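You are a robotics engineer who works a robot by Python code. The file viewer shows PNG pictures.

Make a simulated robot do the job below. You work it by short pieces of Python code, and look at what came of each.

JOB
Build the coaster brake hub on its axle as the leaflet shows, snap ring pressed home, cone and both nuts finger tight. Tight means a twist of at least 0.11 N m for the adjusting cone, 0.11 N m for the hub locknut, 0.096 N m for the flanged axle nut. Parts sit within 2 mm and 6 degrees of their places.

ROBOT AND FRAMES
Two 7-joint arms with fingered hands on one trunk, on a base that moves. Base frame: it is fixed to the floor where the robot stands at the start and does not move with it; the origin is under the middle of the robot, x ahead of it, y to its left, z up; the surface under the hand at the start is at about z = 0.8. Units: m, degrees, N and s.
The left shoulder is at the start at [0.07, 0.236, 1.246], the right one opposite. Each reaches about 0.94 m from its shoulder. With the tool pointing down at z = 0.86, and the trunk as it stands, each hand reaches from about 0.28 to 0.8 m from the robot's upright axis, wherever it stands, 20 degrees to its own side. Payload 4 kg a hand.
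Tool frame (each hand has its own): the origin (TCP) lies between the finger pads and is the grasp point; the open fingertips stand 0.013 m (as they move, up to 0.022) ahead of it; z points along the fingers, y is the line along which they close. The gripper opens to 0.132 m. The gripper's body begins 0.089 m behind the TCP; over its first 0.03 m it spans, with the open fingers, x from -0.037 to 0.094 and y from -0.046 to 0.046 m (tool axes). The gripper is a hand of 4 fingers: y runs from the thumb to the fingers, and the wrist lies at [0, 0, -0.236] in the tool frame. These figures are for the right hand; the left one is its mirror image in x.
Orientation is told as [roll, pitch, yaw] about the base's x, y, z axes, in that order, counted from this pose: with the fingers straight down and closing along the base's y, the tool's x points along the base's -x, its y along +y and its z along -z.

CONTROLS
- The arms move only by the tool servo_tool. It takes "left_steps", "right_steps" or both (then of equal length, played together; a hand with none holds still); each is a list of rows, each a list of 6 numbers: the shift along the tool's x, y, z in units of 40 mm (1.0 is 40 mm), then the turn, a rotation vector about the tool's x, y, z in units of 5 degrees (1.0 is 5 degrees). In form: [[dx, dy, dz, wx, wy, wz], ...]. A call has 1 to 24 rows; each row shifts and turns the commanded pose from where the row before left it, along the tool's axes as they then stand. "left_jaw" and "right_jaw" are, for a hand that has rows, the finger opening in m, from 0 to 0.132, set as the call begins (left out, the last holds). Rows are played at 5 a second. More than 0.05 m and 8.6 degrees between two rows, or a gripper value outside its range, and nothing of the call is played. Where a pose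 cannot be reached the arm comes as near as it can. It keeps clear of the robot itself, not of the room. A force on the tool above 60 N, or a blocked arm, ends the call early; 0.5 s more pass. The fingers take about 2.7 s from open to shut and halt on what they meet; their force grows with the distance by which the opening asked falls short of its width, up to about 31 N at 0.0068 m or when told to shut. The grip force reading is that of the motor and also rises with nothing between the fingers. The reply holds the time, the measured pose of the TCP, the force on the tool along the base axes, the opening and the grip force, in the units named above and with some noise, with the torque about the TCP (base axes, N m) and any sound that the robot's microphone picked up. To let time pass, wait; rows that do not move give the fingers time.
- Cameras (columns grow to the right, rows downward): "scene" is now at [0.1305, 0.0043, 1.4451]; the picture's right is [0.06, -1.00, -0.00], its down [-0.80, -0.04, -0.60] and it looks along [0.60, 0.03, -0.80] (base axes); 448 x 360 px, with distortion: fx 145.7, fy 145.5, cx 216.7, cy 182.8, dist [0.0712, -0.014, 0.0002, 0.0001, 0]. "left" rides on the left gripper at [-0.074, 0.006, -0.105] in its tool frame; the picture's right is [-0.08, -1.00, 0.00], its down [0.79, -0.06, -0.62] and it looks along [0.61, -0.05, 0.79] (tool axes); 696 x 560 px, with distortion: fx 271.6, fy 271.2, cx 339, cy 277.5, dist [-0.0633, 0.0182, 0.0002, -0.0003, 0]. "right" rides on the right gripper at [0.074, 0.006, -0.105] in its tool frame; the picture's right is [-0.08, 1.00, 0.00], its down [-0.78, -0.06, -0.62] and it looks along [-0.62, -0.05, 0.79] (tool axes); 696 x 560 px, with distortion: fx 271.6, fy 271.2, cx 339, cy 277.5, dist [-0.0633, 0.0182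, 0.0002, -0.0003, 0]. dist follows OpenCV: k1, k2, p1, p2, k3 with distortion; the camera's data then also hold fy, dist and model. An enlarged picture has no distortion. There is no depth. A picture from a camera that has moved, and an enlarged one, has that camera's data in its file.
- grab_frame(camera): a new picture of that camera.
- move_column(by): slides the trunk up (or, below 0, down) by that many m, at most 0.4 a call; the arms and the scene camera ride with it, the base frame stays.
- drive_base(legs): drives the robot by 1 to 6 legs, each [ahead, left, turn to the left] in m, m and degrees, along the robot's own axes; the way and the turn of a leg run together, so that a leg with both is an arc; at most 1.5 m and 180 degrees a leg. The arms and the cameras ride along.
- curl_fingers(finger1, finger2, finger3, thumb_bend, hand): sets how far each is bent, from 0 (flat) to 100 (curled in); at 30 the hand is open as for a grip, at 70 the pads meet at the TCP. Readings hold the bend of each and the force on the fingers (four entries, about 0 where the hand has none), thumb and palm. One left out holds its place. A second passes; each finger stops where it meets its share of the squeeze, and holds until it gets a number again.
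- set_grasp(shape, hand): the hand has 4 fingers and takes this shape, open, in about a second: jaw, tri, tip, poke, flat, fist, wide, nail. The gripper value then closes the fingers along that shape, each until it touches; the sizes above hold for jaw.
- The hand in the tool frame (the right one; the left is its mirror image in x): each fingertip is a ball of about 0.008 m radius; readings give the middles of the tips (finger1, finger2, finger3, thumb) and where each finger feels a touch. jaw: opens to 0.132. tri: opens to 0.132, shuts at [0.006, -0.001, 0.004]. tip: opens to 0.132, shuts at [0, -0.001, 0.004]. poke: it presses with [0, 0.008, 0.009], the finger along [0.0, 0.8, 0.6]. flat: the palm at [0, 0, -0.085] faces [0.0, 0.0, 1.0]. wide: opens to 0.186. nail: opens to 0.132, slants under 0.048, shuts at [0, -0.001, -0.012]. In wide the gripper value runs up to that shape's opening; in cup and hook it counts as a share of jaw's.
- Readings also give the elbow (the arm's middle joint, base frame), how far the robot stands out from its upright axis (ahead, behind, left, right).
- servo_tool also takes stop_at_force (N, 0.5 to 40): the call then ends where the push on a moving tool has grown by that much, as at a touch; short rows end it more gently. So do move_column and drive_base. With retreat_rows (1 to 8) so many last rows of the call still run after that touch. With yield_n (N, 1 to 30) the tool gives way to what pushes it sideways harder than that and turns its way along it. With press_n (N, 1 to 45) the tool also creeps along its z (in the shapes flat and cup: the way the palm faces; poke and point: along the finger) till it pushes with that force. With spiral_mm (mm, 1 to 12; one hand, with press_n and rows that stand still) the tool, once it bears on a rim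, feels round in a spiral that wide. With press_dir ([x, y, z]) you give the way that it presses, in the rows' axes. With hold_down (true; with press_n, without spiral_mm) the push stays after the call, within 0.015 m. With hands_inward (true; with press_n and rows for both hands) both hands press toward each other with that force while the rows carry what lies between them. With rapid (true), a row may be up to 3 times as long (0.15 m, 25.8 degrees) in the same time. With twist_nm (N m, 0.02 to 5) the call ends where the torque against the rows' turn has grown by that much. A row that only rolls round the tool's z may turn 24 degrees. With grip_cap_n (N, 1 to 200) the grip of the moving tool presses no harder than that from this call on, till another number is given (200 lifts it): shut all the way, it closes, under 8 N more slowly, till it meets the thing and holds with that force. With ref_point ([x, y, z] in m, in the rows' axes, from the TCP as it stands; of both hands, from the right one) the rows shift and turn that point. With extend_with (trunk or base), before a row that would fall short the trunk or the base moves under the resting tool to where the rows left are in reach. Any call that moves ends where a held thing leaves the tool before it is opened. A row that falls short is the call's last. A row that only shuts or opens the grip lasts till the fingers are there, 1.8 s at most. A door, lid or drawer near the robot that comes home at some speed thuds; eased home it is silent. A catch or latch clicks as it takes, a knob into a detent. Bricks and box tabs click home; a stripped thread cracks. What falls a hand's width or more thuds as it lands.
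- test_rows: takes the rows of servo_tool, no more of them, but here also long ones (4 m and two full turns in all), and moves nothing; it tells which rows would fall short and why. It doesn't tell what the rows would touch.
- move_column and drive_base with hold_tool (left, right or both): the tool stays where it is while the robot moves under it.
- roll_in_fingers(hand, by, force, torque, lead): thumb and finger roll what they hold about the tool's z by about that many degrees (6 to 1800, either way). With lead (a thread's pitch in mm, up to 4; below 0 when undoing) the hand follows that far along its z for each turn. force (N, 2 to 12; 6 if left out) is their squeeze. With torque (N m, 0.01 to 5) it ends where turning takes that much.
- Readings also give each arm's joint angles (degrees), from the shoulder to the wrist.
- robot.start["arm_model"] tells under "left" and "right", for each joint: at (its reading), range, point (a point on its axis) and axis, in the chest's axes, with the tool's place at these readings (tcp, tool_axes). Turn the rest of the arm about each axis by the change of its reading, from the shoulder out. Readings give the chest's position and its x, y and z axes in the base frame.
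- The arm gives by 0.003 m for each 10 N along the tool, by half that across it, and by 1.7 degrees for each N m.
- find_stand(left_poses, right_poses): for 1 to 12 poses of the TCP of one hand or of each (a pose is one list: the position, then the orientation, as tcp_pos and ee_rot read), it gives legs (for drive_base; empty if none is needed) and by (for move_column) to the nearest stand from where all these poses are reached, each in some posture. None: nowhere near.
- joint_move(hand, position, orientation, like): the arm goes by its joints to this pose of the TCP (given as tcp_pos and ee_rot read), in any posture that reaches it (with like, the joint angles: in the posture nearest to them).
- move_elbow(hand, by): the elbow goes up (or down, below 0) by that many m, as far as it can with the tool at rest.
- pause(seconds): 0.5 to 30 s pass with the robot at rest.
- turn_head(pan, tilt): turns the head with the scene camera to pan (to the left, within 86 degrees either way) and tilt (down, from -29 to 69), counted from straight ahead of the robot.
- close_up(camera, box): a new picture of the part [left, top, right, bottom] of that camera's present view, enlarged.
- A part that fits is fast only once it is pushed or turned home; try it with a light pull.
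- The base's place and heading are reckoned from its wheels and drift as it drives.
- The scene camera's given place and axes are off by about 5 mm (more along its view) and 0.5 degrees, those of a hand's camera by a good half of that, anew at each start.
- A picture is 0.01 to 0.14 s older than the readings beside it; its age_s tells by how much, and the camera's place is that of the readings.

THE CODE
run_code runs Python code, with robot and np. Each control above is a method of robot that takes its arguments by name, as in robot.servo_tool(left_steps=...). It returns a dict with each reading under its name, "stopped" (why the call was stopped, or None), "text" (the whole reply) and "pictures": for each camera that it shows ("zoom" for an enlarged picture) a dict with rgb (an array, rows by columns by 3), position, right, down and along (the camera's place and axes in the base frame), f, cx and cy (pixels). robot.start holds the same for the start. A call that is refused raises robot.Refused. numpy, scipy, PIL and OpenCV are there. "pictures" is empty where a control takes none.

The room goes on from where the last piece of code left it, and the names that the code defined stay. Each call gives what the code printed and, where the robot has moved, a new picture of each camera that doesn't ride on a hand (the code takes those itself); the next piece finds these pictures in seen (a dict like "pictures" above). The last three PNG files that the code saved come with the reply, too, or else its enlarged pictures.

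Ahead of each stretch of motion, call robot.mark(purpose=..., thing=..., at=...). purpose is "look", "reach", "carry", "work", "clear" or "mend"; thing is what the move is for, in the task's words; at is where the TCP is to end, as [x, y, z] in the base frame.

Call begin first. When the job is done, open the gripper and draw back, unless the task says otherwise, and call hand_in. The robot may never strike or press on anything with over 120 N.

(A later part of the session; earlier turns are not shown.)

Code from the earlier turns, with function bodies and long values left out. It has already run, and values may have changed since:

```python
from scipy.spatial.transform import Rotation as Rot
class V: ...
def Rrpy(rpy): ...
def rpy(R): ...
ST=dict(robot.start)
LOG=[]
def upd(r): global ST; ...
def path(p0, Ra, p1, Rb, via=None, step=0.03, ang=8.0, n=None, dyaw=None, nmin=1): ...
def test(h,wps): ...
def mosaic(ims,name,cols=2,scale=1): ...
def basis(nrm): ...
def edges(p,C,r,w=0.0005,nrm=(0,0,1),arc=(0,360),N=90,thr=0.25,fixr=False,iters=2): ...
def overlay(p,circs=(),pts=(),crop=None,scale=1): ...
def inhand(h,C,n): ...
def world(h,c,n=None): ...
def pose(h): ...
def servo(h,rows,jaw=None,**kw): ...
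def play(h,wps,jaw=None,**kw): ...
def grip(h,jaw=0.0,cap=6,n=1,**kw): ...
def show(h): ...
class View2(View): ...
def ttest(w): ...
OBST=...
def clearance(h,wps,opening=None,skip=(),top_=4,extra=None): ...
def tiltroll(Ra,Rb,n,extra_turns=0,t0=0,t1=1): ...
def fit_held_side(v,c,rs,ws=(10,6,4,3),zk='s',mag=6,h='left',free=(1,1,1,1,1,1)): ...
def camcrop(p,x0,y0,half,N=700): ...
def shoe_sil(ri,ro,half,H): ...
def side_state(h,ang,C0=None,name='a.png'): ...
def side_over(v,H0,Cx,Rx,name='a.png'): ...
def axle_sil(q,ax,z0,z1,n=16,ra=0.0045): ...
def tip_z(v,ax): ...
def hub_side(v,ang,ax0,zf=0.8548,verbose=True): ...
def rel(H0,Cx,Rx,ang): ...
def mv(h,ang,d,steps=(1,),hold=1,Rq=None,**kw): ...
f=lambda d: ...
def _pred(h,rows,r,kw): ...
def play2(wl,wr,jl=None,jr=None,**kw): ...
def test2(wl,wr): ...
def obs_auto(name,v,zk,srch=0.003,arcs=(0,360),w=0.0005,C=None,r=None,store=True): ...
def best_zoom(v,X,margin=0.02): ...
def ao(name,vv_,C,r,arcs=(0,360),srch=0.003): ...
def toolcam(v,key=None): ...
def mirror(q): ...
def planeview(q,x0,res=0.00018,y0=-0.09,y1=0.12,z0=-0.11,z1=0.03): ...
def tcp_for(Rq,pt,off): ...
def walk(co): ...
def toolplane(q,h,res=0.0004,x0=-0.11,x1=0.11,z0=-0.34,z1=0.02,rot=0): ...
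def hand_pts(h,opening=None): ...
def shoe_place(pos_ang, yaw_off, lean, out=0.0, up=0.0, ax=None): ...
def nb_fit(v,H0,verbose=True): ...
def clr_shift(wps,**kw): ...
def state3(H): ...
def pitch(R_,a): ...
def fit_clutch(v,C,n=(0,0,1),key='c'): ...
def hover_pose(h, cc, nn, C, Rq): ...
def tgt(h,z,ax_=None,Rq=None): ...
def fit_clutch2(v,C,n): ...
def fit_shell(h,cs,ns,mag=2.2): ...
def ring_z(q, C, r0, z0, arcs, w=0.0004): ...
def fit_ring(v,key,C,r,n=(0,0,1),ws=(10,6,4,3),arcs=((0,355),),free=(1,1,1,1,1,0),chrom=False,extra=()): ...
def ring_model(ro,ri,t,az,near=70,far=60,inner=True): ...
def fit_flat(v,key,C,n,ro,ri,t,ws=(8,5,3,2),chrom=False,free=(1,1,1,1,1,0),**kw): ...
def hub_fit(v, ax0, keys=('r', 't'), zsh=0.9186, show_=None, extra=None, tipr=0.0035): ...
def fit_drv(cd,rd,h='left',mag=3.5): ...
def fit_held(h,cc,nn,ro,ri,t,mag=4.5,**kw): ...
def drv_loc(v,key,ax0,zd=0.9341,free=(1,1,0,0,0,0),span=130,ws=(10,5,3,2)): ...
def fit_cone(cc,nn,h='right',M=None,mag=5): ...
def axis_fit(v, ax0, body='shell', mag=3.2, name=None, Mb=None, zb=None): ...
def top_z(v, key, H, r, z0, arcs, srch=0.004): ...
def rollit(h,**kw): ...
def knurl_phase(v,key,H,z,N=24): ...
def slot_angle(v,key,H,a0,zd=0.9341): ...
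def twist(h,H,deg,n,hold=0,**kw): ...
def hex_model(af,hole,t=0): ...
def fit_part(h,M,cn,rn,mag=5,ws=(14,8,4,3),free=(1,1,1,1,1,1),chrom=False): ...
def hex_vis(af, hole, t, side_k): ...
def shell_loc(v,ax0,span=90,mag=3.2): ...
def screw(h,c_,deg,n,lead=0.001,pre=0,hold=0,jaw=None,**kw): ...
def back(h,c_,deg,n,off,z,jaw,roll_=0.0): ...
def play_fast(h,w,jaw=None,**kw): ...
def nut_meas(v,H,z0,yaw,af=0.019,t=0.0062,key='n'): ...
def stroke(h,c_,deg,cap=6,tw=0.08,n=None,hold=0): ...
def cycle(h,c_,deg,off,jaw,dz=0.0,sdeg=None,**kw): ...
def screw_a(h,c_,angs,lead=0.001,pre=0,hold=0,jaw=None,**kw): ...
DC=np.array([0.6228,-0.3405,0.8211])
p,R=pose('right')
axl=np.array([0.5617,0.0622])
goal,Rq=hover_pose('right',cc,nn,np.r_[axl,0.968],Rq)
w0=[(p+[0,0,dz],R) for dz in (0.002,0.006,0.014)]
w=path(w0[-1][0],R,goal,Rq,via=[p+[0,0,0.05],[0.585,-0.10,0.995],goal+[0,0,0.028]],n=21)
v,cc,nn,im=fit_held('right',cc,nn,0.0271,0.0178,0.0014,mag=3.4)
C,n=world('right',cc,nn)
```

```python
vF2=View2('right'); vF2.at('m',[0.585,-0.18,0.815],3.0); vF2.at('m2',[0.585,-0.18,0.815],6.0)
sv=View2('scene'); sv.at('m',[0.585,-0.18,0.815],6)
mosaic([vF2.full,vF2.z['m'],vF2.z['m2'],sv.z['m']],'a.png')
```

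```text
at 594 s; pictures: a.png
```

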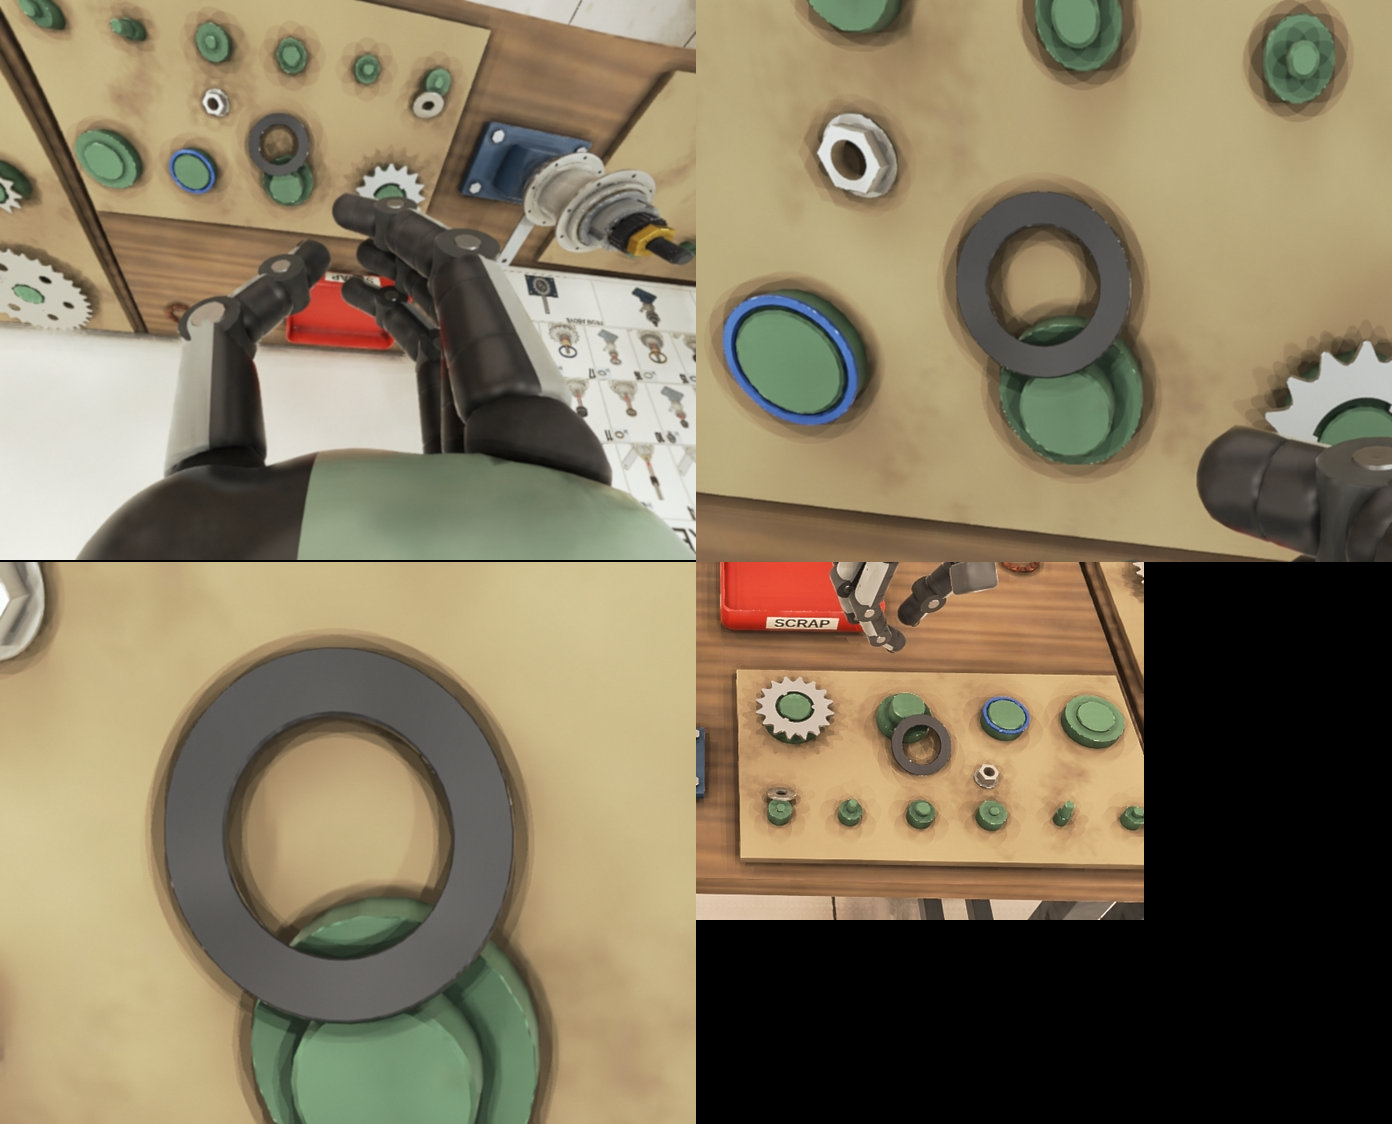

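```python
best=None
for tilt in (25,32,40):
    n0=np.array([-np.sin(np.radians(tilt))*0.97,-np.sin(np.radians(tilt))*0.24,np.cos(np.radians(tilt))])
    q=vF2.c('m2'); 
    # centre from the picture ray
    uv=np.array([339.,272.]); d=q['along']+q['right']*(uv[0]-q['cx'])/q['f']+q['down']*(uv[1]-q['cy'])/q['f']
    zc=0.8092+0.027*np.sin(np.radians(tilt)); C0=q['position']+d*(zc-q['position'][2])/d[2]
    C,n,im=fit_flat(vF2,'m2',C0,n0,0.0271,0.0178,0.0014,ws=(14,8,5,3,2))
    print(tilt,C,n,'tilt',np.degrees(np.arccos(n[2])).round(1),'az',np.degrees(np.arctan2(n[1],n[0])).round(1),'low edge z',C[2]-0.0271*np.hypot(n[0],n[1])-0.0014*n[2])
qs_=sv.c('m'); a_,b_,_=basis(n)
mosaic([im,overlay(qs_,[(C,0.0271,n),(C,0.0178,n)],scale=1.5)],'a.png')
for L in LOG:
    if L.get('right_shape')=='nail' and L['t']<523: print(L['t'],L['right_opening'],L['right_fingertips'],L.get('right_touch'))
```

```text
C [ 0.5819 -0.1815  0.819 ] rpy [  3.6 -27.5   1. ] med px 0.47 114 / 116
25 [ 0.5819 -0.1815  0.819 ] [-0.46   -0.0707  0.8851] tilt 27.7 az -171.3 low edge z 0.8051588720940871
C [ 0.5802 -0.1811  0.8245] rpy [ 11.9 -29.4  -2.2] med px 0.67 109 / 116
32 [ 0.5802 -0.1811  0.8245] [-0.4877 -0.1873  0.8527] tilt 31.5 az -159.0 low edge z 0.8091137984376232
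C [ 0.5805 -0.1813  0.8245] rpy [ 13.2 -25.1  -2.1] med px 0.61 110 / 116
40 [ 0.5805 -0.1813  0.8245] [-0.4216 -0.2135  0.8813] tilt 28.2 az -153.1 low edge z 0.8104854102723723
154.0 0.1322 [[0.0227, 0.1, -0.0098], [-0.0002, 0.0743, 0.0048], [-0.0226, 0.1005, -0.0098], [0.0001, -0.076, 0.0041]] None
158.4 0.0303 [[0.0227, 0.1, -0.0098], [-0.0004, 0.0225, -0.0106], [-0.0226, 0.1005, -0.0098], [0.0002, -0.0252, -0.0116]] None
161.8 0.0248 [[0.0236, 0.103, -0.0136], [0.0006, 0.0201, -0.0106], [-0.0226, 0.1025, -0.0134], [0.0, -0.0222, -0.0129]] None
162.9 0.025 [[0.0236, 0.103, -0.0136], [0.0006, 0.0201, -0.0106], [-0.0226, 0.1025, -0.0134], [0.0, -0.0222, -0.0129]] None
164.5 0.0254 [[0.0236, 0.103, -0.0136], [0.0006, 0.0201, -0.0106], [-0.0226, 0.1025, -0.0134], [0.0004, -0.0225, -0.0121]] [None, [0.0045, 0.0152, -0.0031], None, [0.0035, -0.0162, -0.0033]]
165.8 0.0178 [[0.0235, 0.0936, -0.0058], [0.0001, 0.0154, -0.0109], [-0.0229, 0.0937, -0.0061], [0.0004, -0.0196, -0.0138]] [None, [-0.0014, 0.0103, -0.0054], None, [-0.0015, -0.0127, -0.0037]]
167.0 0.0155 [[0.0229, 0.0885, -0.0014], [0.0, 0.0144, -0.0108], [-0.0226, 0.0887, -0.0021], [0.0004, -0.0189, -0.0124]] [None, [-0.0016, 0.0089, -0.0053], None, [0.0014, -0.0134, -0.0051]]
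173.0 0.0148 [[0.0227, 0.0909, -0.0033], [0.0, 0.0145, -0.0103], [-0.0235, 0.0911, -0.0041], [-0.0004, -0.0184, -0.0127]] [None, [-0.0002, 0.0106, -0.0047], None, [0.0002, -0.0118, -0.0056]]
174.2 0.0144 [[0.0227, 0.0909, -0.0033], [-0.0001, 0.0139, -0.0113], [-0.0235, 0.0911, -0.0041], [-0.0004, -0.0184, -0.0127]] [None, [-0.0005, 0.0093, -0.0033], None, [-0.0001, -0.0128, -0.0057]]
175.3 0.0144 [[0.0227, 0.0909, -0.0033], [-0.0001, 0.0139, -0.0113], [-0.0235, 0.0911, -0.0041], [0.0007, -0.0189, -0.0127]] [None, [0.0008, 0.0094, -0.0042], None, [0.001, -0.0134, -0.005]]
176.0 0.0144 [[0.0227, 0.0909, -0.0033], [-0.0001, 0.0139, -0.0113], [-0.0235, 0.0911, -0.0041], [0.0007, -0.0189, -0.0127]] [None, [0.0011, 0.0093, -0.004], None, [0.0009, -0.0128, -0.005]]
177.7 0.0228 [[0.0229, 0.1017, -0.0107], [-0.0001, 0.0196, -0.0098], [-0.0228, 0.0974, -0.0078], [-0.0001, -0.021, -0.0127]] None
179.4 0.0228 [[0.0228, 0.1006, -0.0113], [-0.0001, 0.0196, -0.0098], [-0.0228, 0.0974, -0.0078], [-0.0001, -0.021, -0.0127]] None
180.3 0.0228 [[0.0228, 0.1006, -0.0113], [-0.0001, 0.0196, -0.0098], [-0.0228, 0.0974, -0.0078], [-0.0001, -0.021, -0.0127]] None
184.5 0.0228 [[0.0231, 0.1009, -0.0097], [-0.0001, 0.0196, -0.0098], [-0.0228, 0.0974, -0.0078], [-0.0001, -0.021, -0.0127]] None
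185.7 0.0228 [[0.0231, 0.1009, -0.0097], [-0.0001, 0.0196, -0.0098], [-0.0228, 0.0974, -0.0078], [-0.0001, -0.021, -0.0127]] None
187.4 0.0228 [[0.0231, 0.1009, -0.0097], [-0.0001, 0.0196, -0.0098], [-0.0228, 0.0974, -0.0078], [-0.0001, -0.021, -0.0127]] None
188.8 0.0228 [[0.0231, 0.1009, -0.0097], [-0.0001, 0.0196, -0.0098], [-0.0228, 0.0974, -0.0078], [-0.0001, -0.021, -0.0127]] None
191.9 0.0228 [[0.0231, 0.1009, -0.0097], [-0.0001, 0.0196, -0.0098], [-0.0228, 0.0974, -0.0078], [-0.0001, -0.021, -0.0127]] None
192.8 0.0228 [[0.0231, 0.1009, -0.0097], [-0.0001, 0.0196, -0.0098], [-0.0228, 0.0974, -0.0078], [-0.0001, -0.021, -0.0127]] None
194.3 0.0228 [[0.0231, 0.1009, -0.0097], [-0.0001, 0.0196, -0.0098], [-0.0228, 0.0974, -0.0078], [-0.0001, -0.021, -0.0127]] None
196.8 0.0228 [[0.0231, 0.1009, -0.0097], [-0.0001, 0.0196, -0.0098], [-0.0228, 0.0974, -0.0078], [-0.0001, -0.021, -0.0127]] None
198.0 0.0228 [[0.0231, 0.1009, -0.0097], [-0.0001, 0.0196, -0.0098], [-0.0228, 0.0974, -0.0078], [-0.0001, -0.021, -0.0127]] None
199.4 0.0228 [[0.0231, 0.1009, -0.0097], [-0.0001, 0.0196, -0.0098], [-0.0228, 0.0974, -0.0078], [-0.0001, -0.021, -0.0127]] None
201.1 0.0228 [[0.0231, 0.1009, -0.0097], [-0.0001, 0.0196, -0.0098], [-0.0228, 0.0974, -0.0078], [-0.0001, -0.021, -0.0127]] None
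485.3 0.1239 [[0.0227, 0.1025, -0.0112], [-0.0001, 0.0729, 0.0065], [-0.0224, 0.1023, -0.0121], [-0.0002, -0.0717, 0.0043]] None
488.8 0.0258 [[0.0229, 0.1012, -0.011], [-0.0001, 0.0206, -0.0105], [-0.0227, 0.102, -0.0117], [-0.0006, -0.0231, -0.012]] None
490.6 0.0263 [[0.0224, 0.1029, -0.0126], [-0.0001, 0.0206, -0.0105], [-0.0227, 0.102, -0.0117], [-0.0003, -0.0219, -0.0138]] [None, [-0.0001, 0.0173, -0.0024], None, [0.0003, -0.0222, -0.0029]]
492.1 0.0151 [[0.023, 0.0922, -0.0028], [-0.0001, 0.0145, -0.0103], [-0.0226, 0.0986, -0.0089], [-0.0004, -0.0191, -0.0128]] [None, [0.001, 0.0095, -0.0032], [-0.0234, 0.0984, -0.0022], [0.001, -0.014, -0.0038]]
493.6 0.0146 [[0.0226, 0.0831, 0.0009], [0.0005, 0.0149, -0.0111], [-0.0234, 0.087, 0.0003], [-0.0004, -0.0189, -0.0116]] [None, [0.0015, 0.0099, -0.0028], None, [0.001, -0.0119, -0.0031]]
497.4 0.0143 [[0.0233, 0.0824, 0.0025], [0.0001, 0.0135, -0.0115], [-0.0234, 0.087, 0.0003], [-0.0004, -0.0189, -0.0116]] [None, [0.0013, 0.009, -0.0037], None, [0.0003, -0.013, -0.0026]]
499.0 0.0143 [[0.0233, 0.0824, 0.0025], [0.0001, 0.0135, -0.0115], [-0.0234, 0.087, 0.0003], [-0.0004, -0.0189, -0.0116]] [None, [0.0016, 0.009, -0.0041], None, [0.0008, -0.0134, -0.0033]]
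500.2 0.0136 [[0.0233, 0.0824, 0.0025], [0.0001, 0.0135, -0.0115], [-0.0234, 0.087, 0.0003], [-0.0004, -0.0189, -0.0116]] [None, [0.0015, 0.0091, -0.0029], None, [0.0005, -0.0135, -0.0032]]
502.9 0.0272 [[0.0227, 0.1027, -0.012], [0.0005, 0.0225, -0.0098], [-0.0228, 0.1021, -0.0123], [-0.0001, -0.0237, -0.0119]] None
506.9 0.0272 [[0.0227, 0.1027, -0.012], [0.0005, 0.0225, -0.0098], [-0.0227, 0.1005, -0.0112], [-0.0001, -0.0237, -0.0119]] None
507.7 0.0272 [[0.0227, 0.1027, -0.012], [0.0005, 0.0225, -0.0098], [-0.0227, 0.1005, -0.0112], [-0.0001, -0.0237, -0.0119]] None
509.0 0.0277 [[0.0227, 0.1027, -0.012], [0.0006, 0.021, -0.0107], [-0.0227, 0.1005, -0.0112], [-0.0001, -0.0237, -0.0119]] [None, [0.0005, 0.0172, -0.0035], None, [-0.0002, -0.0231, -0.0032]]
510.3 0.0152 [[0.0234, 0.0993, -0.0087], [-0.0001, 0.013, -0.0121], [-0.0233, 0.0989, -0.0084], [-0.0004, -0.0195, -0.0133]] [[0.0227, 0.0995, -0.0024], [0.0006, 0.0066, -0.0088], [-0.0228, 0.0976, -0.002], [0.0, -0.0121, -0.0079]]
512.4 0.0128 [[0.0226, 0.0919, -0.0035], [0.0004, 0.0142, -0.0119], [-0.0218, 0.0823, 0.001], [0.0, -0.0174, -0.0127]] [None, [-0.0004, 0.0064, -0.0056], None, [0.0005, -0.0118, -0.0039]]
513.5 0.0128 [[0.0226, 0.0919, -0.0035], [0.0004, 0.0142, -0.0119], [-0.0218, 0.0823, 0.001], [0.0, -0.0174, -0.0127]] [None, [-0.0001, 0.0079, -0.0059], None, [-0.0002, -0.0122, -0.0029]]
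517.4 0.0125 [[0.0226, 0.0919, -0.0035], [0.0004, 0.0142, -0.0119], [-0.0218, 0.0823, 0.001], [0.0, -0.0174, -0.0127]] [None, [0.0001, 0.0076, -0.0056], None, [0.0006, -0.0118, -0.0036]]
519.1 0.0125 [[0.0226, 0.0919, -0.0035], [0.0004, 0.0142, -0.0119], [-0.0218, 0.0823, 0.001], [0.0, -0.0174, -0.0127]] [None, [0.0004, 0.0074, -0.0059], None, [0.0002, -0.0108, -0.0044]]
521.1 0.0125 [[0.0226, 0.0919, -0.0035], [0.0004, 0.0142, -0.0119], [-0.0218, 0.0823, 0.001], [0.0, -0.0174, -0.0127]] [None, [0.0, 0.0085, -0.0062], None, [0.0016, -0.0107, -0.0033]]
at 594 s; pictures: a.png
```

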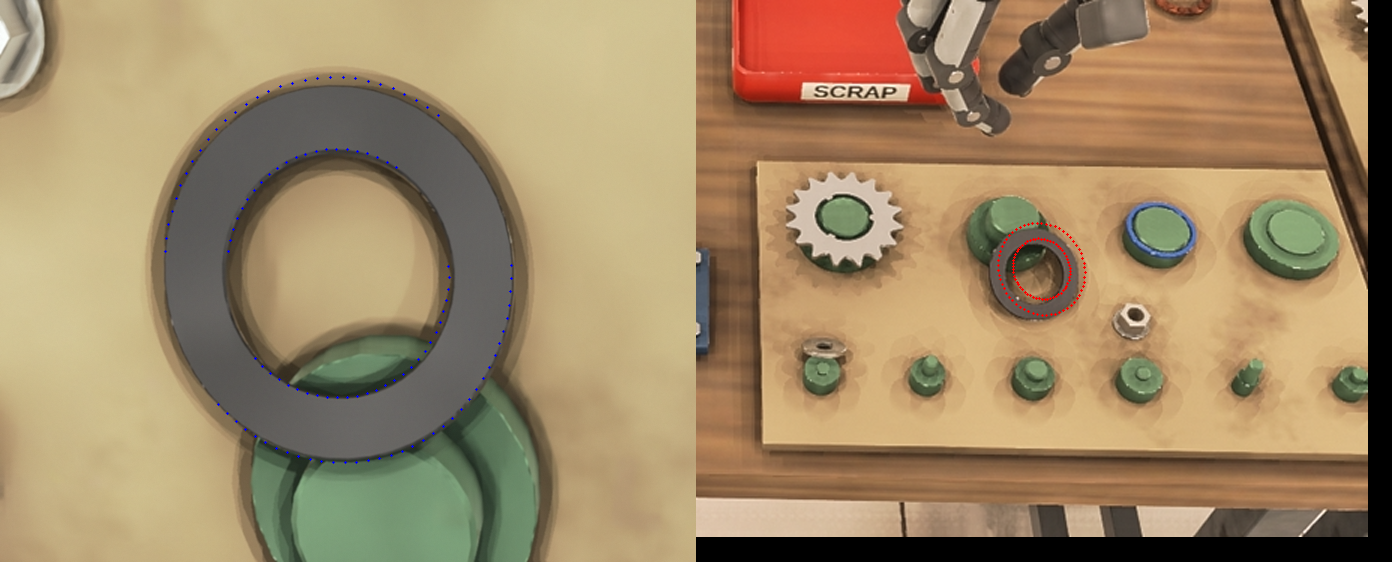

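```python
vl=View2('left'); vl.at('m',[0.58,-0.181,0.824],10)
# joint fit in the right view with simple edges (outer silhouette and inner hole), low edge on the mat
q=vF2.c('m2'); res=[]
for tilt in range(22,46,3):
  for az in range(-180,-149,5):
    n0=np.array([np.sin(np.radians(tilt))*np.cos(np.radians(az)),np.sin(np.radians(tilt))*np.sin(np.radians(az)),np.cos(np.radians(tilt))])
    uv=np.array([339.,272.]); d=q['along']+q['right']*(uv[0]-q['cx'])/q['f']+q['down']*(uv[1]-q['cy'])/q['f']
    zc=0.8085+0.0014*n0[2]+0.027*np.sin(np.radians(tilt)); C0=q['position']+d*(zc-q['position'][2])/d[2]
    e=edges(q,C0,0.027,w=0.0007,nrm=n0,N=120); e2=edges(q,e['C'],0.0178,w=0.0005,nrm=n0,N=120)
    res.append((e['rms'],tilt,az,e['r']*1000,e['n'],e2['r']*1000,np.linalg.norm(e['C']-e2['C'])*1000,e2['rms'],e['C']))
for x in sorted(res,key=lambda x:x[0]+0.3*x[6])[:8]: print(np.round(x[:8],3),x[8])
mosaic([vl.z['m'],vl.full],'a.png')
```

```text
[   0.086   31.    -165.      26.83    96.      17.948    0.109    0.045] [ 0.5809 -0.181   0.8238]
[   0.09    22.    -175.      27.146   82.      18.076    0.152    0.141] [ 0.5813 -0.1819  0.8199]
[   0.137   31.    -180.      27.155   97.      18.267    0.128    0.089] [ 0.5805 -0.1815  0.8237]
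[   0.16    43.    -180.      26.756   63.      17.544    0.088    0.197] [ 0.58   -0.1803  0.8286]
[   0.114   28.    -165.      26.877   89.      17.865    0.25     0.108] [ 0.581  -0.1813  0.8225]
[   0.176   31.    -175.      27.052  104.      18.05     0.042    0.105] [ 0.5806 -0.1813  0.8237]
[   0.183   28.    -175.      26.928  103.      18.019    0.102    0.097] [ 0.5809 -0.1816  0.8225]
[   0.127   31.    -170.      26.961   98.      17.854    0.303    0.136] [ 0.5807 -0.1812  0.8237]
at 594 s; pictures: a.png
```

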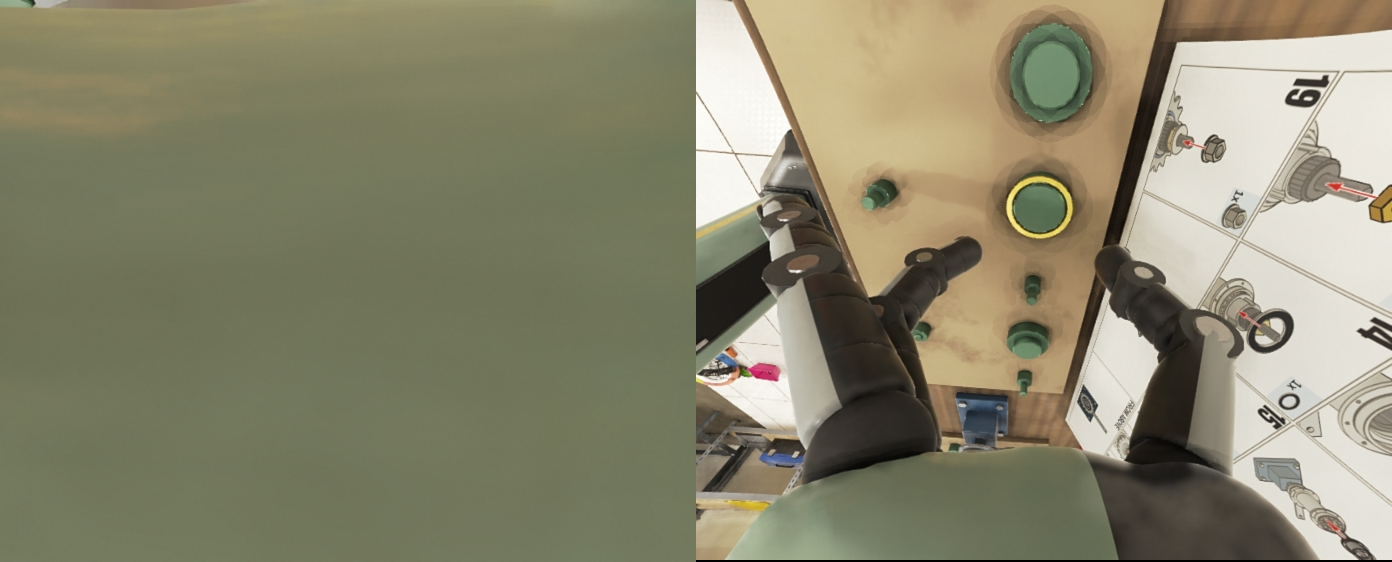

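```python
robot.mark(purpose='mend',thing='dust cap',at=[0.5835,-0.180,0.819])
upd(robot.set_grasp(shape='nail',hand='right'))
OBST['shell']=('c',np.array([0.6162,-0.1705]),0.0225,0.8,0.8205); OBST['shellpin']=('c',np.array([0.6162,-0.1705]),0.0145,0.8,0.842)
OBST['dust']=('c',np.array([0.6228,-0.3405]),0.026,0.8,0.824)
DC=np.array([0.5809,-0.181,0.8238]); Rd=Rrpy([0,-31,17]); dn=-Rd[:,2]; print(dn)
g=tcp_for(Rd,DC,[0,-0.0012,-0.0058]); hv=g+dn*0.03
p,R=pose('right'); w=path(p,R,hv,Rd,via=[hv+dn*0.03],n=14)
def clr_nail(h,w,op,**kw):
    T0=ST[h+'_fingertips']; ST[h+'_fingertips']=[[0.023,0.101,-0.011],[0,op/2+0.008,-0.0095],[-0.023,0.101,-0.011],[0,-op/2-0.009,-0.011]]
    try: clearance(h,w,None,**kw)
    finally: ST[h+'_fingertips']=T0
clr_nail('right',w+[(g,Rd)],0.058,top_=7); test('right',w+[(g,Rd)]); print(g,hv)
```

```text
[-0.4925 -0.1506  0.8572]
clear: [('stBpin', np.float64(-1.8), 14, 'idle'), ('matR', np.float64(0.4), 14, 'idletip'), ('stB', np.float64(2.6), 14, 'idle'), ('sprocket', np.float64(3.8), 14, 'idletip'), ('table', np.float64(8.4), 14, 'idletip'), ('snap', np.float64(10.1), 14, 'thumb'), ('awash', np.float64(10.4), 14, 'idletip')]
every row is in reach
right fingertips at the last pose, as now bent (base frame): [[0.531, -0.092, 0.815], [0.566, -0.111, 0.813], [0.568, -0.08, 0.839], [0.607, -0.247, 0.814]]
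[ 0.5834 -0.179   0.8188] [ 0.5686 -0.1835  0.8445]
at 595 s; pictures: scene
```

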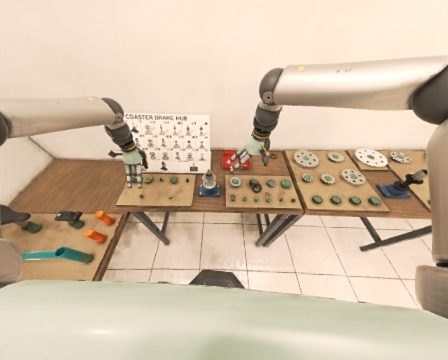

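```python
for phi in (-40,-30,-20,-10,10,160,170,180,190,200,210):
    Rq=Rot.from_rotvec(dn*phi,degrees=True).as_matrix()@Rd; g=tcp_for(Rq,DC,[0,-0.0012,-0.0058])
    print(phi,rpy(Rq).round(0),end=' '); clr_nail('right',[(g+dn*s,Rq) for s in (0.03,0.015,0)],0.058,top_=5)
```

```text
-40 [ 21. -23. -27.] clear: [('fnut', np.float64(-12.0), 2, 'thumb'), ('matR', np.float64(-2.8), 2, 'thumb'), ('stC', np.float64(3.8), 2, 'thumb'), ('table', np.float64(5.2), 2, 'thumb'), ('shellpin', np.float64(11.9), 2, 'ftip')]
-30 [ 17. -26. -17.] clear: [('fnut', np.float64(-9.6), 2, 'thumb'), ('matR', np.float64(0.8), 2, 'thumb'), ('sprocket', np.float64(3.5), 2, 'idletip'), ('table', np.float64(8.8), 2, 'thumb'), ('stC', np.float64(14.7), 2, 'thumb')]
-20 [ 12. -29.  -6.] clear: [('fnut', np.float64(-3.8), 2, 'thumb'), ('matR', np.float64(4.3), 2, 'ttip'), ('sprocket', np.float64(10.0), 2, 'idletip'), ('table', np.float64(12.3), 2, 'ttip'), ('shell', np.float64(18.5), 2, 'ftip')]
-10 [  6. -30.   5.] clear: [('fnut', np.float64(4.6), 2, 'thumb'), ('matR', np.float64(7.5), 2, 'ttip'), ('sprocket', np.float64(8.1), 2, 'idletip'), ('awash', np.float64(8.7), 2, 'idletip'), ('stBpin', np.float64(11.4), 2, 'idle')]
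10 [ -6. -30.  29.] clear: [('stB', np.float64(-10.5), 2, 'idle'), ('stBpin', np.float64(-10.5), 2, 'idle'), ('matR', np.float64(-8.0), 2, 'idletip'), ('table', np.float64(-0.6), 2, 'idletip'), ('snap', np.float64(10.4), 2, 'thumb')]
160 [-12.  29. 174.] clear: [('matR', np.float64(-8.0), 2, 'idletip'), ('table', np.float64(-8.0), 2, 'idletip'), ('fnut', np.float64(-3.0), 2, 'finger'), ('snap', np.float64(3.5), 2, 'idle'), ('stC', np.float64(6.9), 2, 'idle')]
170 [  -6.   30. -175.] clear: [('matR', np.float64(-8.0), 2, 'idletip'), ('snap', np.float64(-3.2), 2, 'idletip'), ('table', np.float64(-0.5), 2, 'idletip'), ('fnut', np.float64(5.8), 2, 'finger'), ('stD', np.float64(17.4), 0, 'idle')]
180 [  -0.   31. -163.] clear: [('matR', np.float64(0.4), 2, 'idletip'), ('snap', np.float64(6.1), 2, 'idletip'), ('table', np.float64(8.4), 2, 'idletip'), ('fnut', np.float64(14.7), 2, 'finger'), ('shell', np.float64(23.1), 2, 'ttip')]
190 [   6.   30. -151.] clear: [('snap', np.float64(-1.9), 2, 'idletip'), ('matR', np.float64(7.5), 2, 'ttip'), ('table', np.float64(15.5), 2, 'ttip'), ('stBpin', np.float64(16.0), 2, 'thumb'), ('stB', np.float64(19.9), 2, 'thumb')]
200 [  12.   29. -140.] clear: [('snap', np.float64(1.1), 2, 'idletip'), ('matR', np.float64(4.3), 2, 'ttip'), ('stBpin', np.float64(11.4), 2, 'thumb'), ('table', np.float64(12.3), 2, 'ttip'), ('stB', np.float64(14.4), 2, 'thumb')]
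210 [  17.   26. -129.] clear: [('matR', np.float64(0.8), 2, 'thumb'), ('table', np.float64(8.8), 2, 'thumb'), ('snap', np.float64(10.3), 2, 'idletip'), ('sret', np.float64(12.4), 1, 'thumb'), ('stBpin', np.float64(12.5), 2, 'thumb')]
at 595 s; pictures: none, as the robot has not moved
```

```python
Rd2=Rot.from_rotvec(dn*-8,degrees=True).as_matrix()@Rd; g=tcp_for(Rd2,DC,[0,-0.0012,-0.0058]); hv=g+dn*0.022
p,R=pose('right'); w=path(p,R,hv,Rd2,via=[hv+dn*0.035],n=14)
clr_nail('right',w,0.058)
r=play('right',w+[w[-1]],0.058); show('right')
v=View2('right'); v.at('d',DC,3.6); C,n,im=fit_flat(v,'d',DC,dn,0.0271,0.0178,0.0014,ws=(14,8,5,3,2))
print(C,n,'tilt',np.degrees(np.arccos(n[2])).round(1),'az',np.degrees(np.arctan2(n[1],n[0])).round(1),'low edge z',C[2]-0.0271*np.hypot(n[0],n[1])-0.0014*n[2])
print('in hand',inhand('right',C,n))
mosaic([im,v.full],'a.png')
```

```text
clear: [('stBpin', np.float64(14.3), 13, 'idle'), ('awash', np.float64(15.9), 13, 'idletip'), ('fnut', np.float64(18.3), 13, 'thumb'), ('stA', np.float64(23.1), 13, 'idletip')]
t 598.6 stop None | pos [0.5724, -0.1816, 0.8374] rot [4.9, -30.8, 7.9] F [0.3, 0.4, 0.5] M [-0.02, -0.03, 0.01] open 0.0577 grip 0.0
   tips [[0.0226, 0.1013, -0.0109], [-0.0003, 0.0357, -0.0039], [-0.0233, 0.1023, -0.0117], [0.0, -0.0375, -0.0055]] ff [0.1, 0.0, 0.0, 0.0, 0.1, 0.0] q [94.3, 46.4, -122.4, 113.6, -37.6, -30.3, 46.8]
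   >> right joints allow a turn about the tool's z of: [130.0, -230.0]
   est [ 0.5725 -0.1819  0.8376] [  4.85 -30.75   7.82] inn [-0.3  0.7 -0.4] [ 0.12 -0.12  0.27]
C [ 0.582  -0.1811  0.8243] rpy [  8.2 -27.8   0.2] med px 0.47 116 / 116
[ 0.582  -0.1811  0.8243] [-0.4605 -0.1449  0.8758] tilt 28.9 az -162.5 low edge z 0.8099898923486849
in hand (array([-0.0009, -0.0019,  0.0164]), array([-0.0395,  0.0032, -0.9992]))
at 599 s; pictures: scene, a.png
```

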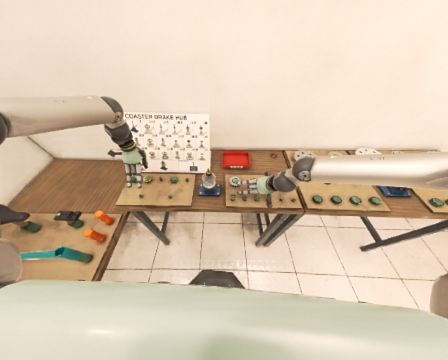

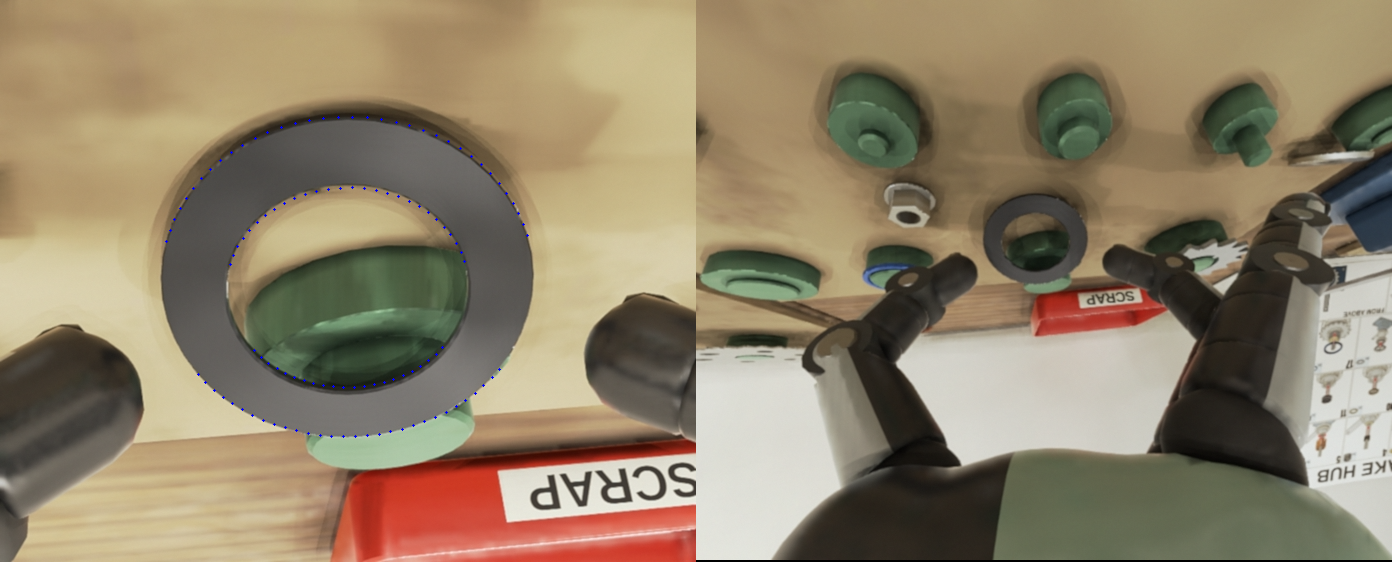

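```python
for L in LOG:
    for h in ('left','right'):
        if L.get(h+'_shape')=='tip' and L.get(h+'_touch') and L.get(h+'_opening',0)>0.024 and L['t']<290 and L[h+'_grasp_force']>1:
            T=L[h+'_fingertips']; tc=L[h+'_touch']
            print(L['t'],h[0],L[h+'_opening'],L[h+'_grasp_force'],'z',L[h+'_tcp_pos'][2],T[1][1:],T[3][1:],tc[1],tc[3],'idle',T[0][1:])
```

```text
12.7 l 0.0363 5.5 z 0.8259 [0.0252, 0.0052] [-0.0259, 0.003] [0.0005, 0.0214, 0.0061] [0.0, -0.0192, 0.0036] idle [0.0934, -0.0044]
16.3 l 0.0395 3.5 z 0.8268 [0.0263, 0.0054] [-0.0296, 0.0036] [0.0, 0.0203, 0.0053] [-0.0005, -0.0213, 0.0049] idle [0.0923, -0.0037]
17.8 l 0.0392 2.8 z 0.8676 [0.0263, 0.0054] [-0.0296, 0.0036] [-0.0001, 0.0197, 0.005] [-0.0007, -0.0207, 0.0046] idle [0.0912, -0.0026]
21.1 l 0.0392 2.8 z 0.9942 [0.0263, 0.0054] [-0.0296, 0.0036] [0.0004, 0.0199, 0.0048] [-0.0003, -0.0213, 0.0035] idle [0.0912, -0.0026]
22.8 l 0.0392 3.1 z 0.8839 [0.0263, 0.0054] [-0.0296, 0.0036] [-0.0004, 0.0207, 0.0051] [-0.0008, -0.0209, 0.0045] idle [0.0912, -0.0026]
24.0 l 0.0392 3.4 z 0.8672 [0.0263, 0.0054] [-0.0296, 0.0036] [0.0006, 0.0201, 0.0051] [0.001, -0.022, 0.0032] idle [0.0912, -0.0026]
187.4 l 0.0271 5.2 z 0.837 [0.0212, 0.0044] [-0.0226, 0.0032] [0.0001, 0.0144, 0.0054] [0.0015, -0.014, 0.0036] idle [0.0894, -0.0021]
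188.8 l 0.0272 5.3 z 0.8711 [0.0212, 0.0044] [-0.0226, 0.0032] [-0.0002, 0.0147, 0.005] [0.0007, -0.0149, 0.0025] idle [0.083, 0.0012]
191.9 l 0.0272 5.0 z 1.0142 [0.0212, 0.0044] [-0.0226, 0.0032] [0.0001, 0.0145, 0.0052] [0.0008, -0.0149, 0.0029] idle [0.083, 0.0012]
192.8 l 0.0272 4.6 z 0.9911 [0.0212, 0.0044] [-0.0226, 0.0032] [0.0004, 0.0146, 0.005] [0.0015, -0.0147, 0.003] idle [0.083, 0.0012]
194.3 l 0.0271 5.5 z 0.966 [0.0212, 0.0044] [-0.0226, 0.0032] [0.0005, 0.0155, 0.0047] [0.0002, -0.0152, 0.0027] idle [0.083, 0.0012]
196.8 l 0.0264 4.4 z 0.9132 [0.0221, 0.0055] [-0.0213, 0.0022] [-0.0001, 0.0154, 0.004] [-0.0001, -0.0145, 0.0034] idle [0.083, 0.0012]
198.0 l 0.0258 4.8 z 0.9112 [0.021, 0.0059] [-0.0213, 0.0022] [0.0007, 0.0151, 0.0047] [-0.0006, -0.0147, 0.0033] idle [0.083, 0.0012]
199.4 l 0.0254 5.0 z 0.9085 [0.021, 0.0059] [-0.0213, 0.0022] [0.0003, 0.0142, 0.006] [-0.0009, -0.0153, 0.0039] idle [0.083, 0.0012]
235.3 l 0.0387 3.5 z 0.8279 [0.0269, 0.0044] [-0.0289, 0.0028] [0.0007, 0.0205, 0.0053] [-0.0003, -0.0208, 0.0042] idle [0.0935, -0.0054]
236.6 l 0.0387 3.3 z 0.8689 [0.0269, 0.0044] [-0.0289, 0.0028] [0.0005, 0.0207, 0.0049] [0.0002, -0.0215, 0.0037] idle [0.0903, -0.0014]
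240.9 l 0.0384 3.5 z 0.9888 [0.0269, 0.0044] [-0.0289, 0.0028] [0.0001, 0.0205, 0.0049] [0.0, -0.0215, 0.0036] idle [0.0903, -0.0014]
242.2 l 0.0384 3.7 z 0.9351 [0.0269, 0.0044] [-0.0289, 0.0028] [-0.0005, 0.0199, 0.0047] [-0.0006, -0.0204, 0.0036] idle [0.0903, -0.0014]
243.2 l 0.0384 3.1 z 0.9331 [0.0269, 0.0044] [-0.0289, 0.0028] [-0.0004, 0.0202, 0.0056] [0.0, -0.0206, 0.0038] idle [0.0903, -0.0014]
251.2 l 0.0324 6.5 z 0.8598 [0.0239, 0.0056] [-0.0258, 0.0022] [0.0004, 0.0172, 0.0054] [0.0001, -0.0184, 0.0037] idle [0.098, -0.0079]
252.5 l 0.0325 7.3 z 0.8943 [0.0223, 0.0047] [-0.0248, 0.0029] [0.0005, 0.0171, 0.0046] [0.0, -0.0188, 0.0037] idle [0.0826, 0.0004]
256.3 l 0.0312 6.5 z 1.0223 [0.0223, 0.0047] [-0.0248, 0.0029] [0.0014, 0.0162, 0.0052] [-0.0001, -0.0181, 0.004] idle [0.0772, 0.0038]
257.1 l 0.0312 6.4 z 1.0115 [0.0223, 0.0047] [-0.0248, 0.0029] [0.0013, 0.0166, 0.0046] [-0.0003, -0.0181, 0.0043] idle [0.0772, 0.0038]
258.8 l 0.0312 6.5 z 0.9891 [0.0223, 0.0047] [-0.0248, 0.0029] [0.0013, 0.0163, 0.004] [-0.0005, -0.0184, 0.004] idle [0.0772, 0.0038]
262.0 l 0.0313 6.7 z 0.935 [0.0223, 0.0047] [-0.0248, 0.0029] [0.0001, 0.0171, 0.0058] [-0.0002, -0.0175, 0.0036] idle [0.0772, 0.0038]
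at 599 s; pictures: none, as the robot has not moved
```

```python
DC=C.copy(); dn=n*0.7+dn*0.3; dn/=np.linalg.norm(dn)
p,R=pose('right'); axr=np.cross(-R[:,2],dn); Rd3=Rot.from_rotvec(axr).as_matrix()@R
g=tcp_for(Rd3,DC,[-0.0003,-0.0013,-0.0048]); w=path(p,R,g,Rd3,n=5)
r=play('right',w+[w[-1]],stop_at_force=3); show('right')
v=View2('right'); v.at('d',DC,3.3); C,n,im=fit_flat(v,'d',DC,dn,0.0271,0.0178,0.0014,ws=(10,6,4,3,2))
print('in hand',inhand('right',C,n))
mosaic([im,v.full],'a.png')
```

```text
t 600.0 stop None | pos [0.5855, -0.1803, 0.8201] rot [4.4, -29.2, 8.0] F [0.5, -0.5, -0.3] M [0.0, 0.0, 0.0] open 0.0577 grip 0.1
   tips [[0.0226, 0.1013, -0.0109], [-0.0003, 0.0357, -0.0039], [-0.0233, 0.1023, -0.0117], [0.0, -0.0375, -0.0055]] ff [0.0, 0.0, 0.0, 0.0, 0.1, 0.0] q [92.4, 43.7, -122.0, 108.8, -37.6, -27.9, 46.2]
   >> right joints allow a turn about the tool's z of: [140.0, -230.0]
   est [ 0.5843 -0.1795  0.8201] [  4.53 -29.18   7.95] inn [ 1.7 -1.2  0. ] [-0.18 -0.05 -0.03]
C [ 0.5824 -0.1807  0.8238] rpy [  8.  -29.1   0.2] med px 0.39 112 / 116
in hand (array([ 0.    , -0.0006, -0.0041]), array([ 0.0106,  0.0049, -0.9999]))
at 600 s; pictures: scene, a.png
```

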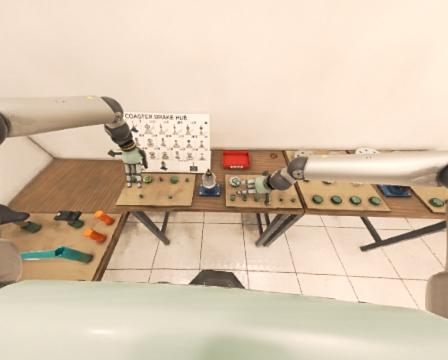

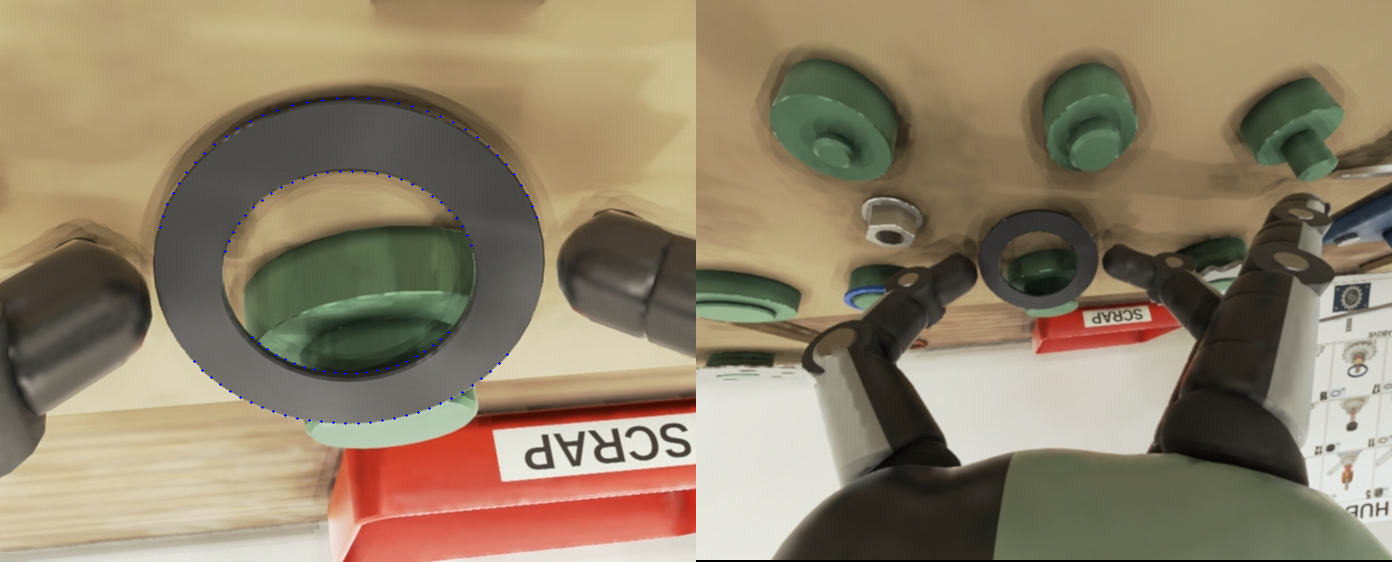

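```python
r=servo('right',[[0,0,0.0006/0.04,0,0,0]]+[np.zeros(6)]*4,0.038,grip_cap_n=5); show('right')
cc,nn=inhand('right',C,n)
v,cc,nn,im=fit_held('right',cc,nn,0.0271,0.0178,0.0014,mag=3.3)
mosaic([im,v.full],'a.png')
```

```text
t 602.2 stop None | pos [0.5845, -0.1794, 0.8203] rot [4.6, -29.1, 7.9] F [0.2, 0.6, 1.4] M [0.16, 0.05, -0.01] open 0.0466 grip 5.2
   tips [[0.0227, 0.0867, 0.0002], [0.0004, 0.031, -0.0101], [-0.0222, 0.0896, -0.0018], [0.0009, -0.0328, -0.0128]] ff [1.8, 4.4, 0.1, 0.1, 4.2, 0.1] q [91.5, 43.8, -121.7, 108.3, -36.9, -28.0, 45.5]
   >> right_touch: [[0.026, 0.0845, 0.0057], [0.0046, 0.0271, -0.0026], -, [-0.0009, -0.0257, -0.0132]]
   >> right joints allow a turn about the tool's z of: [140.0, -230.0]
   est [ 0.5845 -0.1794  0.8199] [  4.49 -29.16   7.95] inn [-0.   0.   0.5] [0.12 0.1  0.  ]
C [ 0.5799 -0.18    0.8256] rpy [  6.4 -25.1   0.7] med px 0.66 81 / 116
in hand [ 1.2725  0.5244 -6.8583] [-0.0618  0.0209 -0.9979]
at 602 s; pictures: scene, a.png
```

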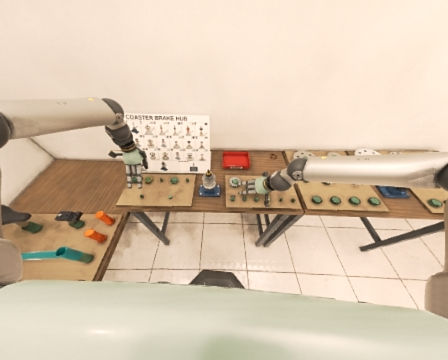

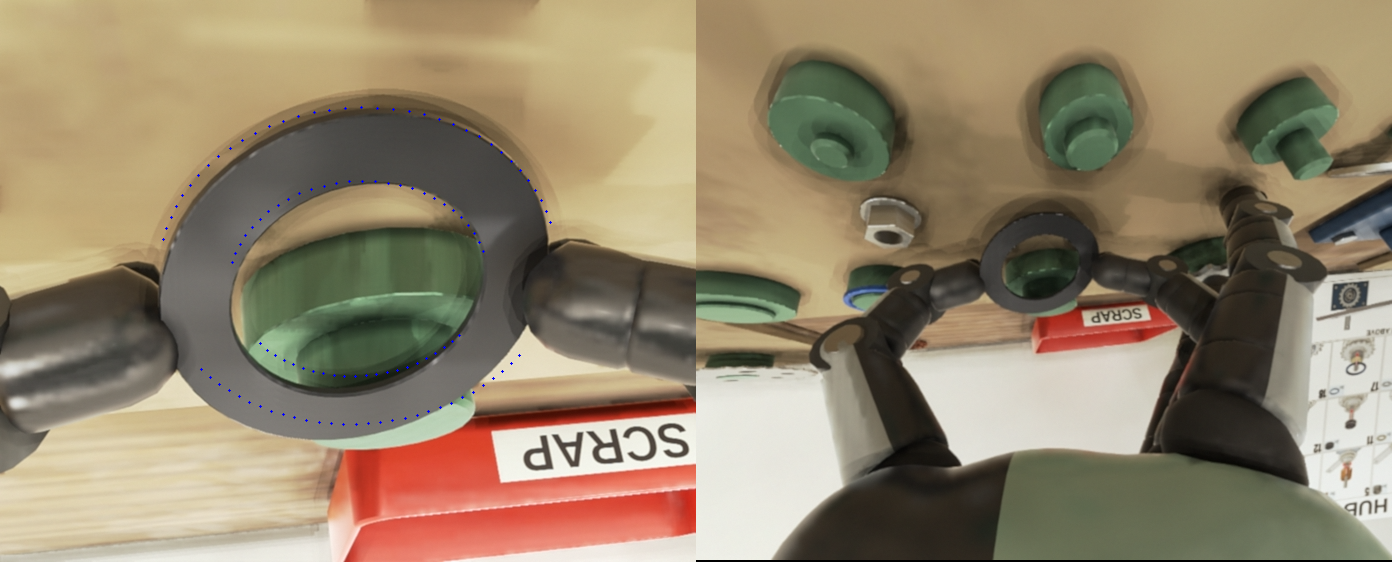

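```python
r=servo('right',[np.zeros(6),np.zeros(6),[0,0,-0.0025/0.04,0,0,0],[0,0,-0.0025/0.04,0,0,0],np.zeros(6)],0.055); show('right')
v=View2('right'); v.at('d',DC,3.3); C,n,im=fit_flat(v,'d',DC,dn,0.0271,0.0178,0.0014,ws=(16,10,6,4,3,2))
print('in hand',inhand('right',C,n))
mosaic([im,v.full],'a.png')
```

```text
t 604.5 stop None | pos [0.5812, -0.1821, 0.8223] rot [4.3, -29.1, 8.0] F [0.2, -0.5, 0.4] M [0.01, 0.0, -0.01] open 0.0538 grip 0.1
   tips [[0.0229, 0.0932, -0.0046], [0.0012, 0.0356, -0.0066], [-0.0229, 0.095, -0.0058], [0.0001, -0.0352, -0.0081]] ff [0.0, 0.0, 0.0, 0.0, 0.0, 0.0] q [91.9, 44.2, -121.6, 109.1, -37.6, -28.3, 45.8]
   >> right joints allow a turn about the tool's z of: [140.0, -230.0]
   est [ 0.5818 -0.1805  0.8241] [  4.44 -29.15   7.95] inn [-0.8 -2.  -2.3] [-0.18  0.05 -0.02]
C [ 0.5741 -0.1827  0.8262] rpy [ 10.9 -18.5  -0.9] med px 0.78 116 / 116
in hand (array([ 0.0059, -0.0005, -0.0057]), array([-0.1593, -0.0636, -0.9852]))
at 605 s; pictures: scene, a.png
```

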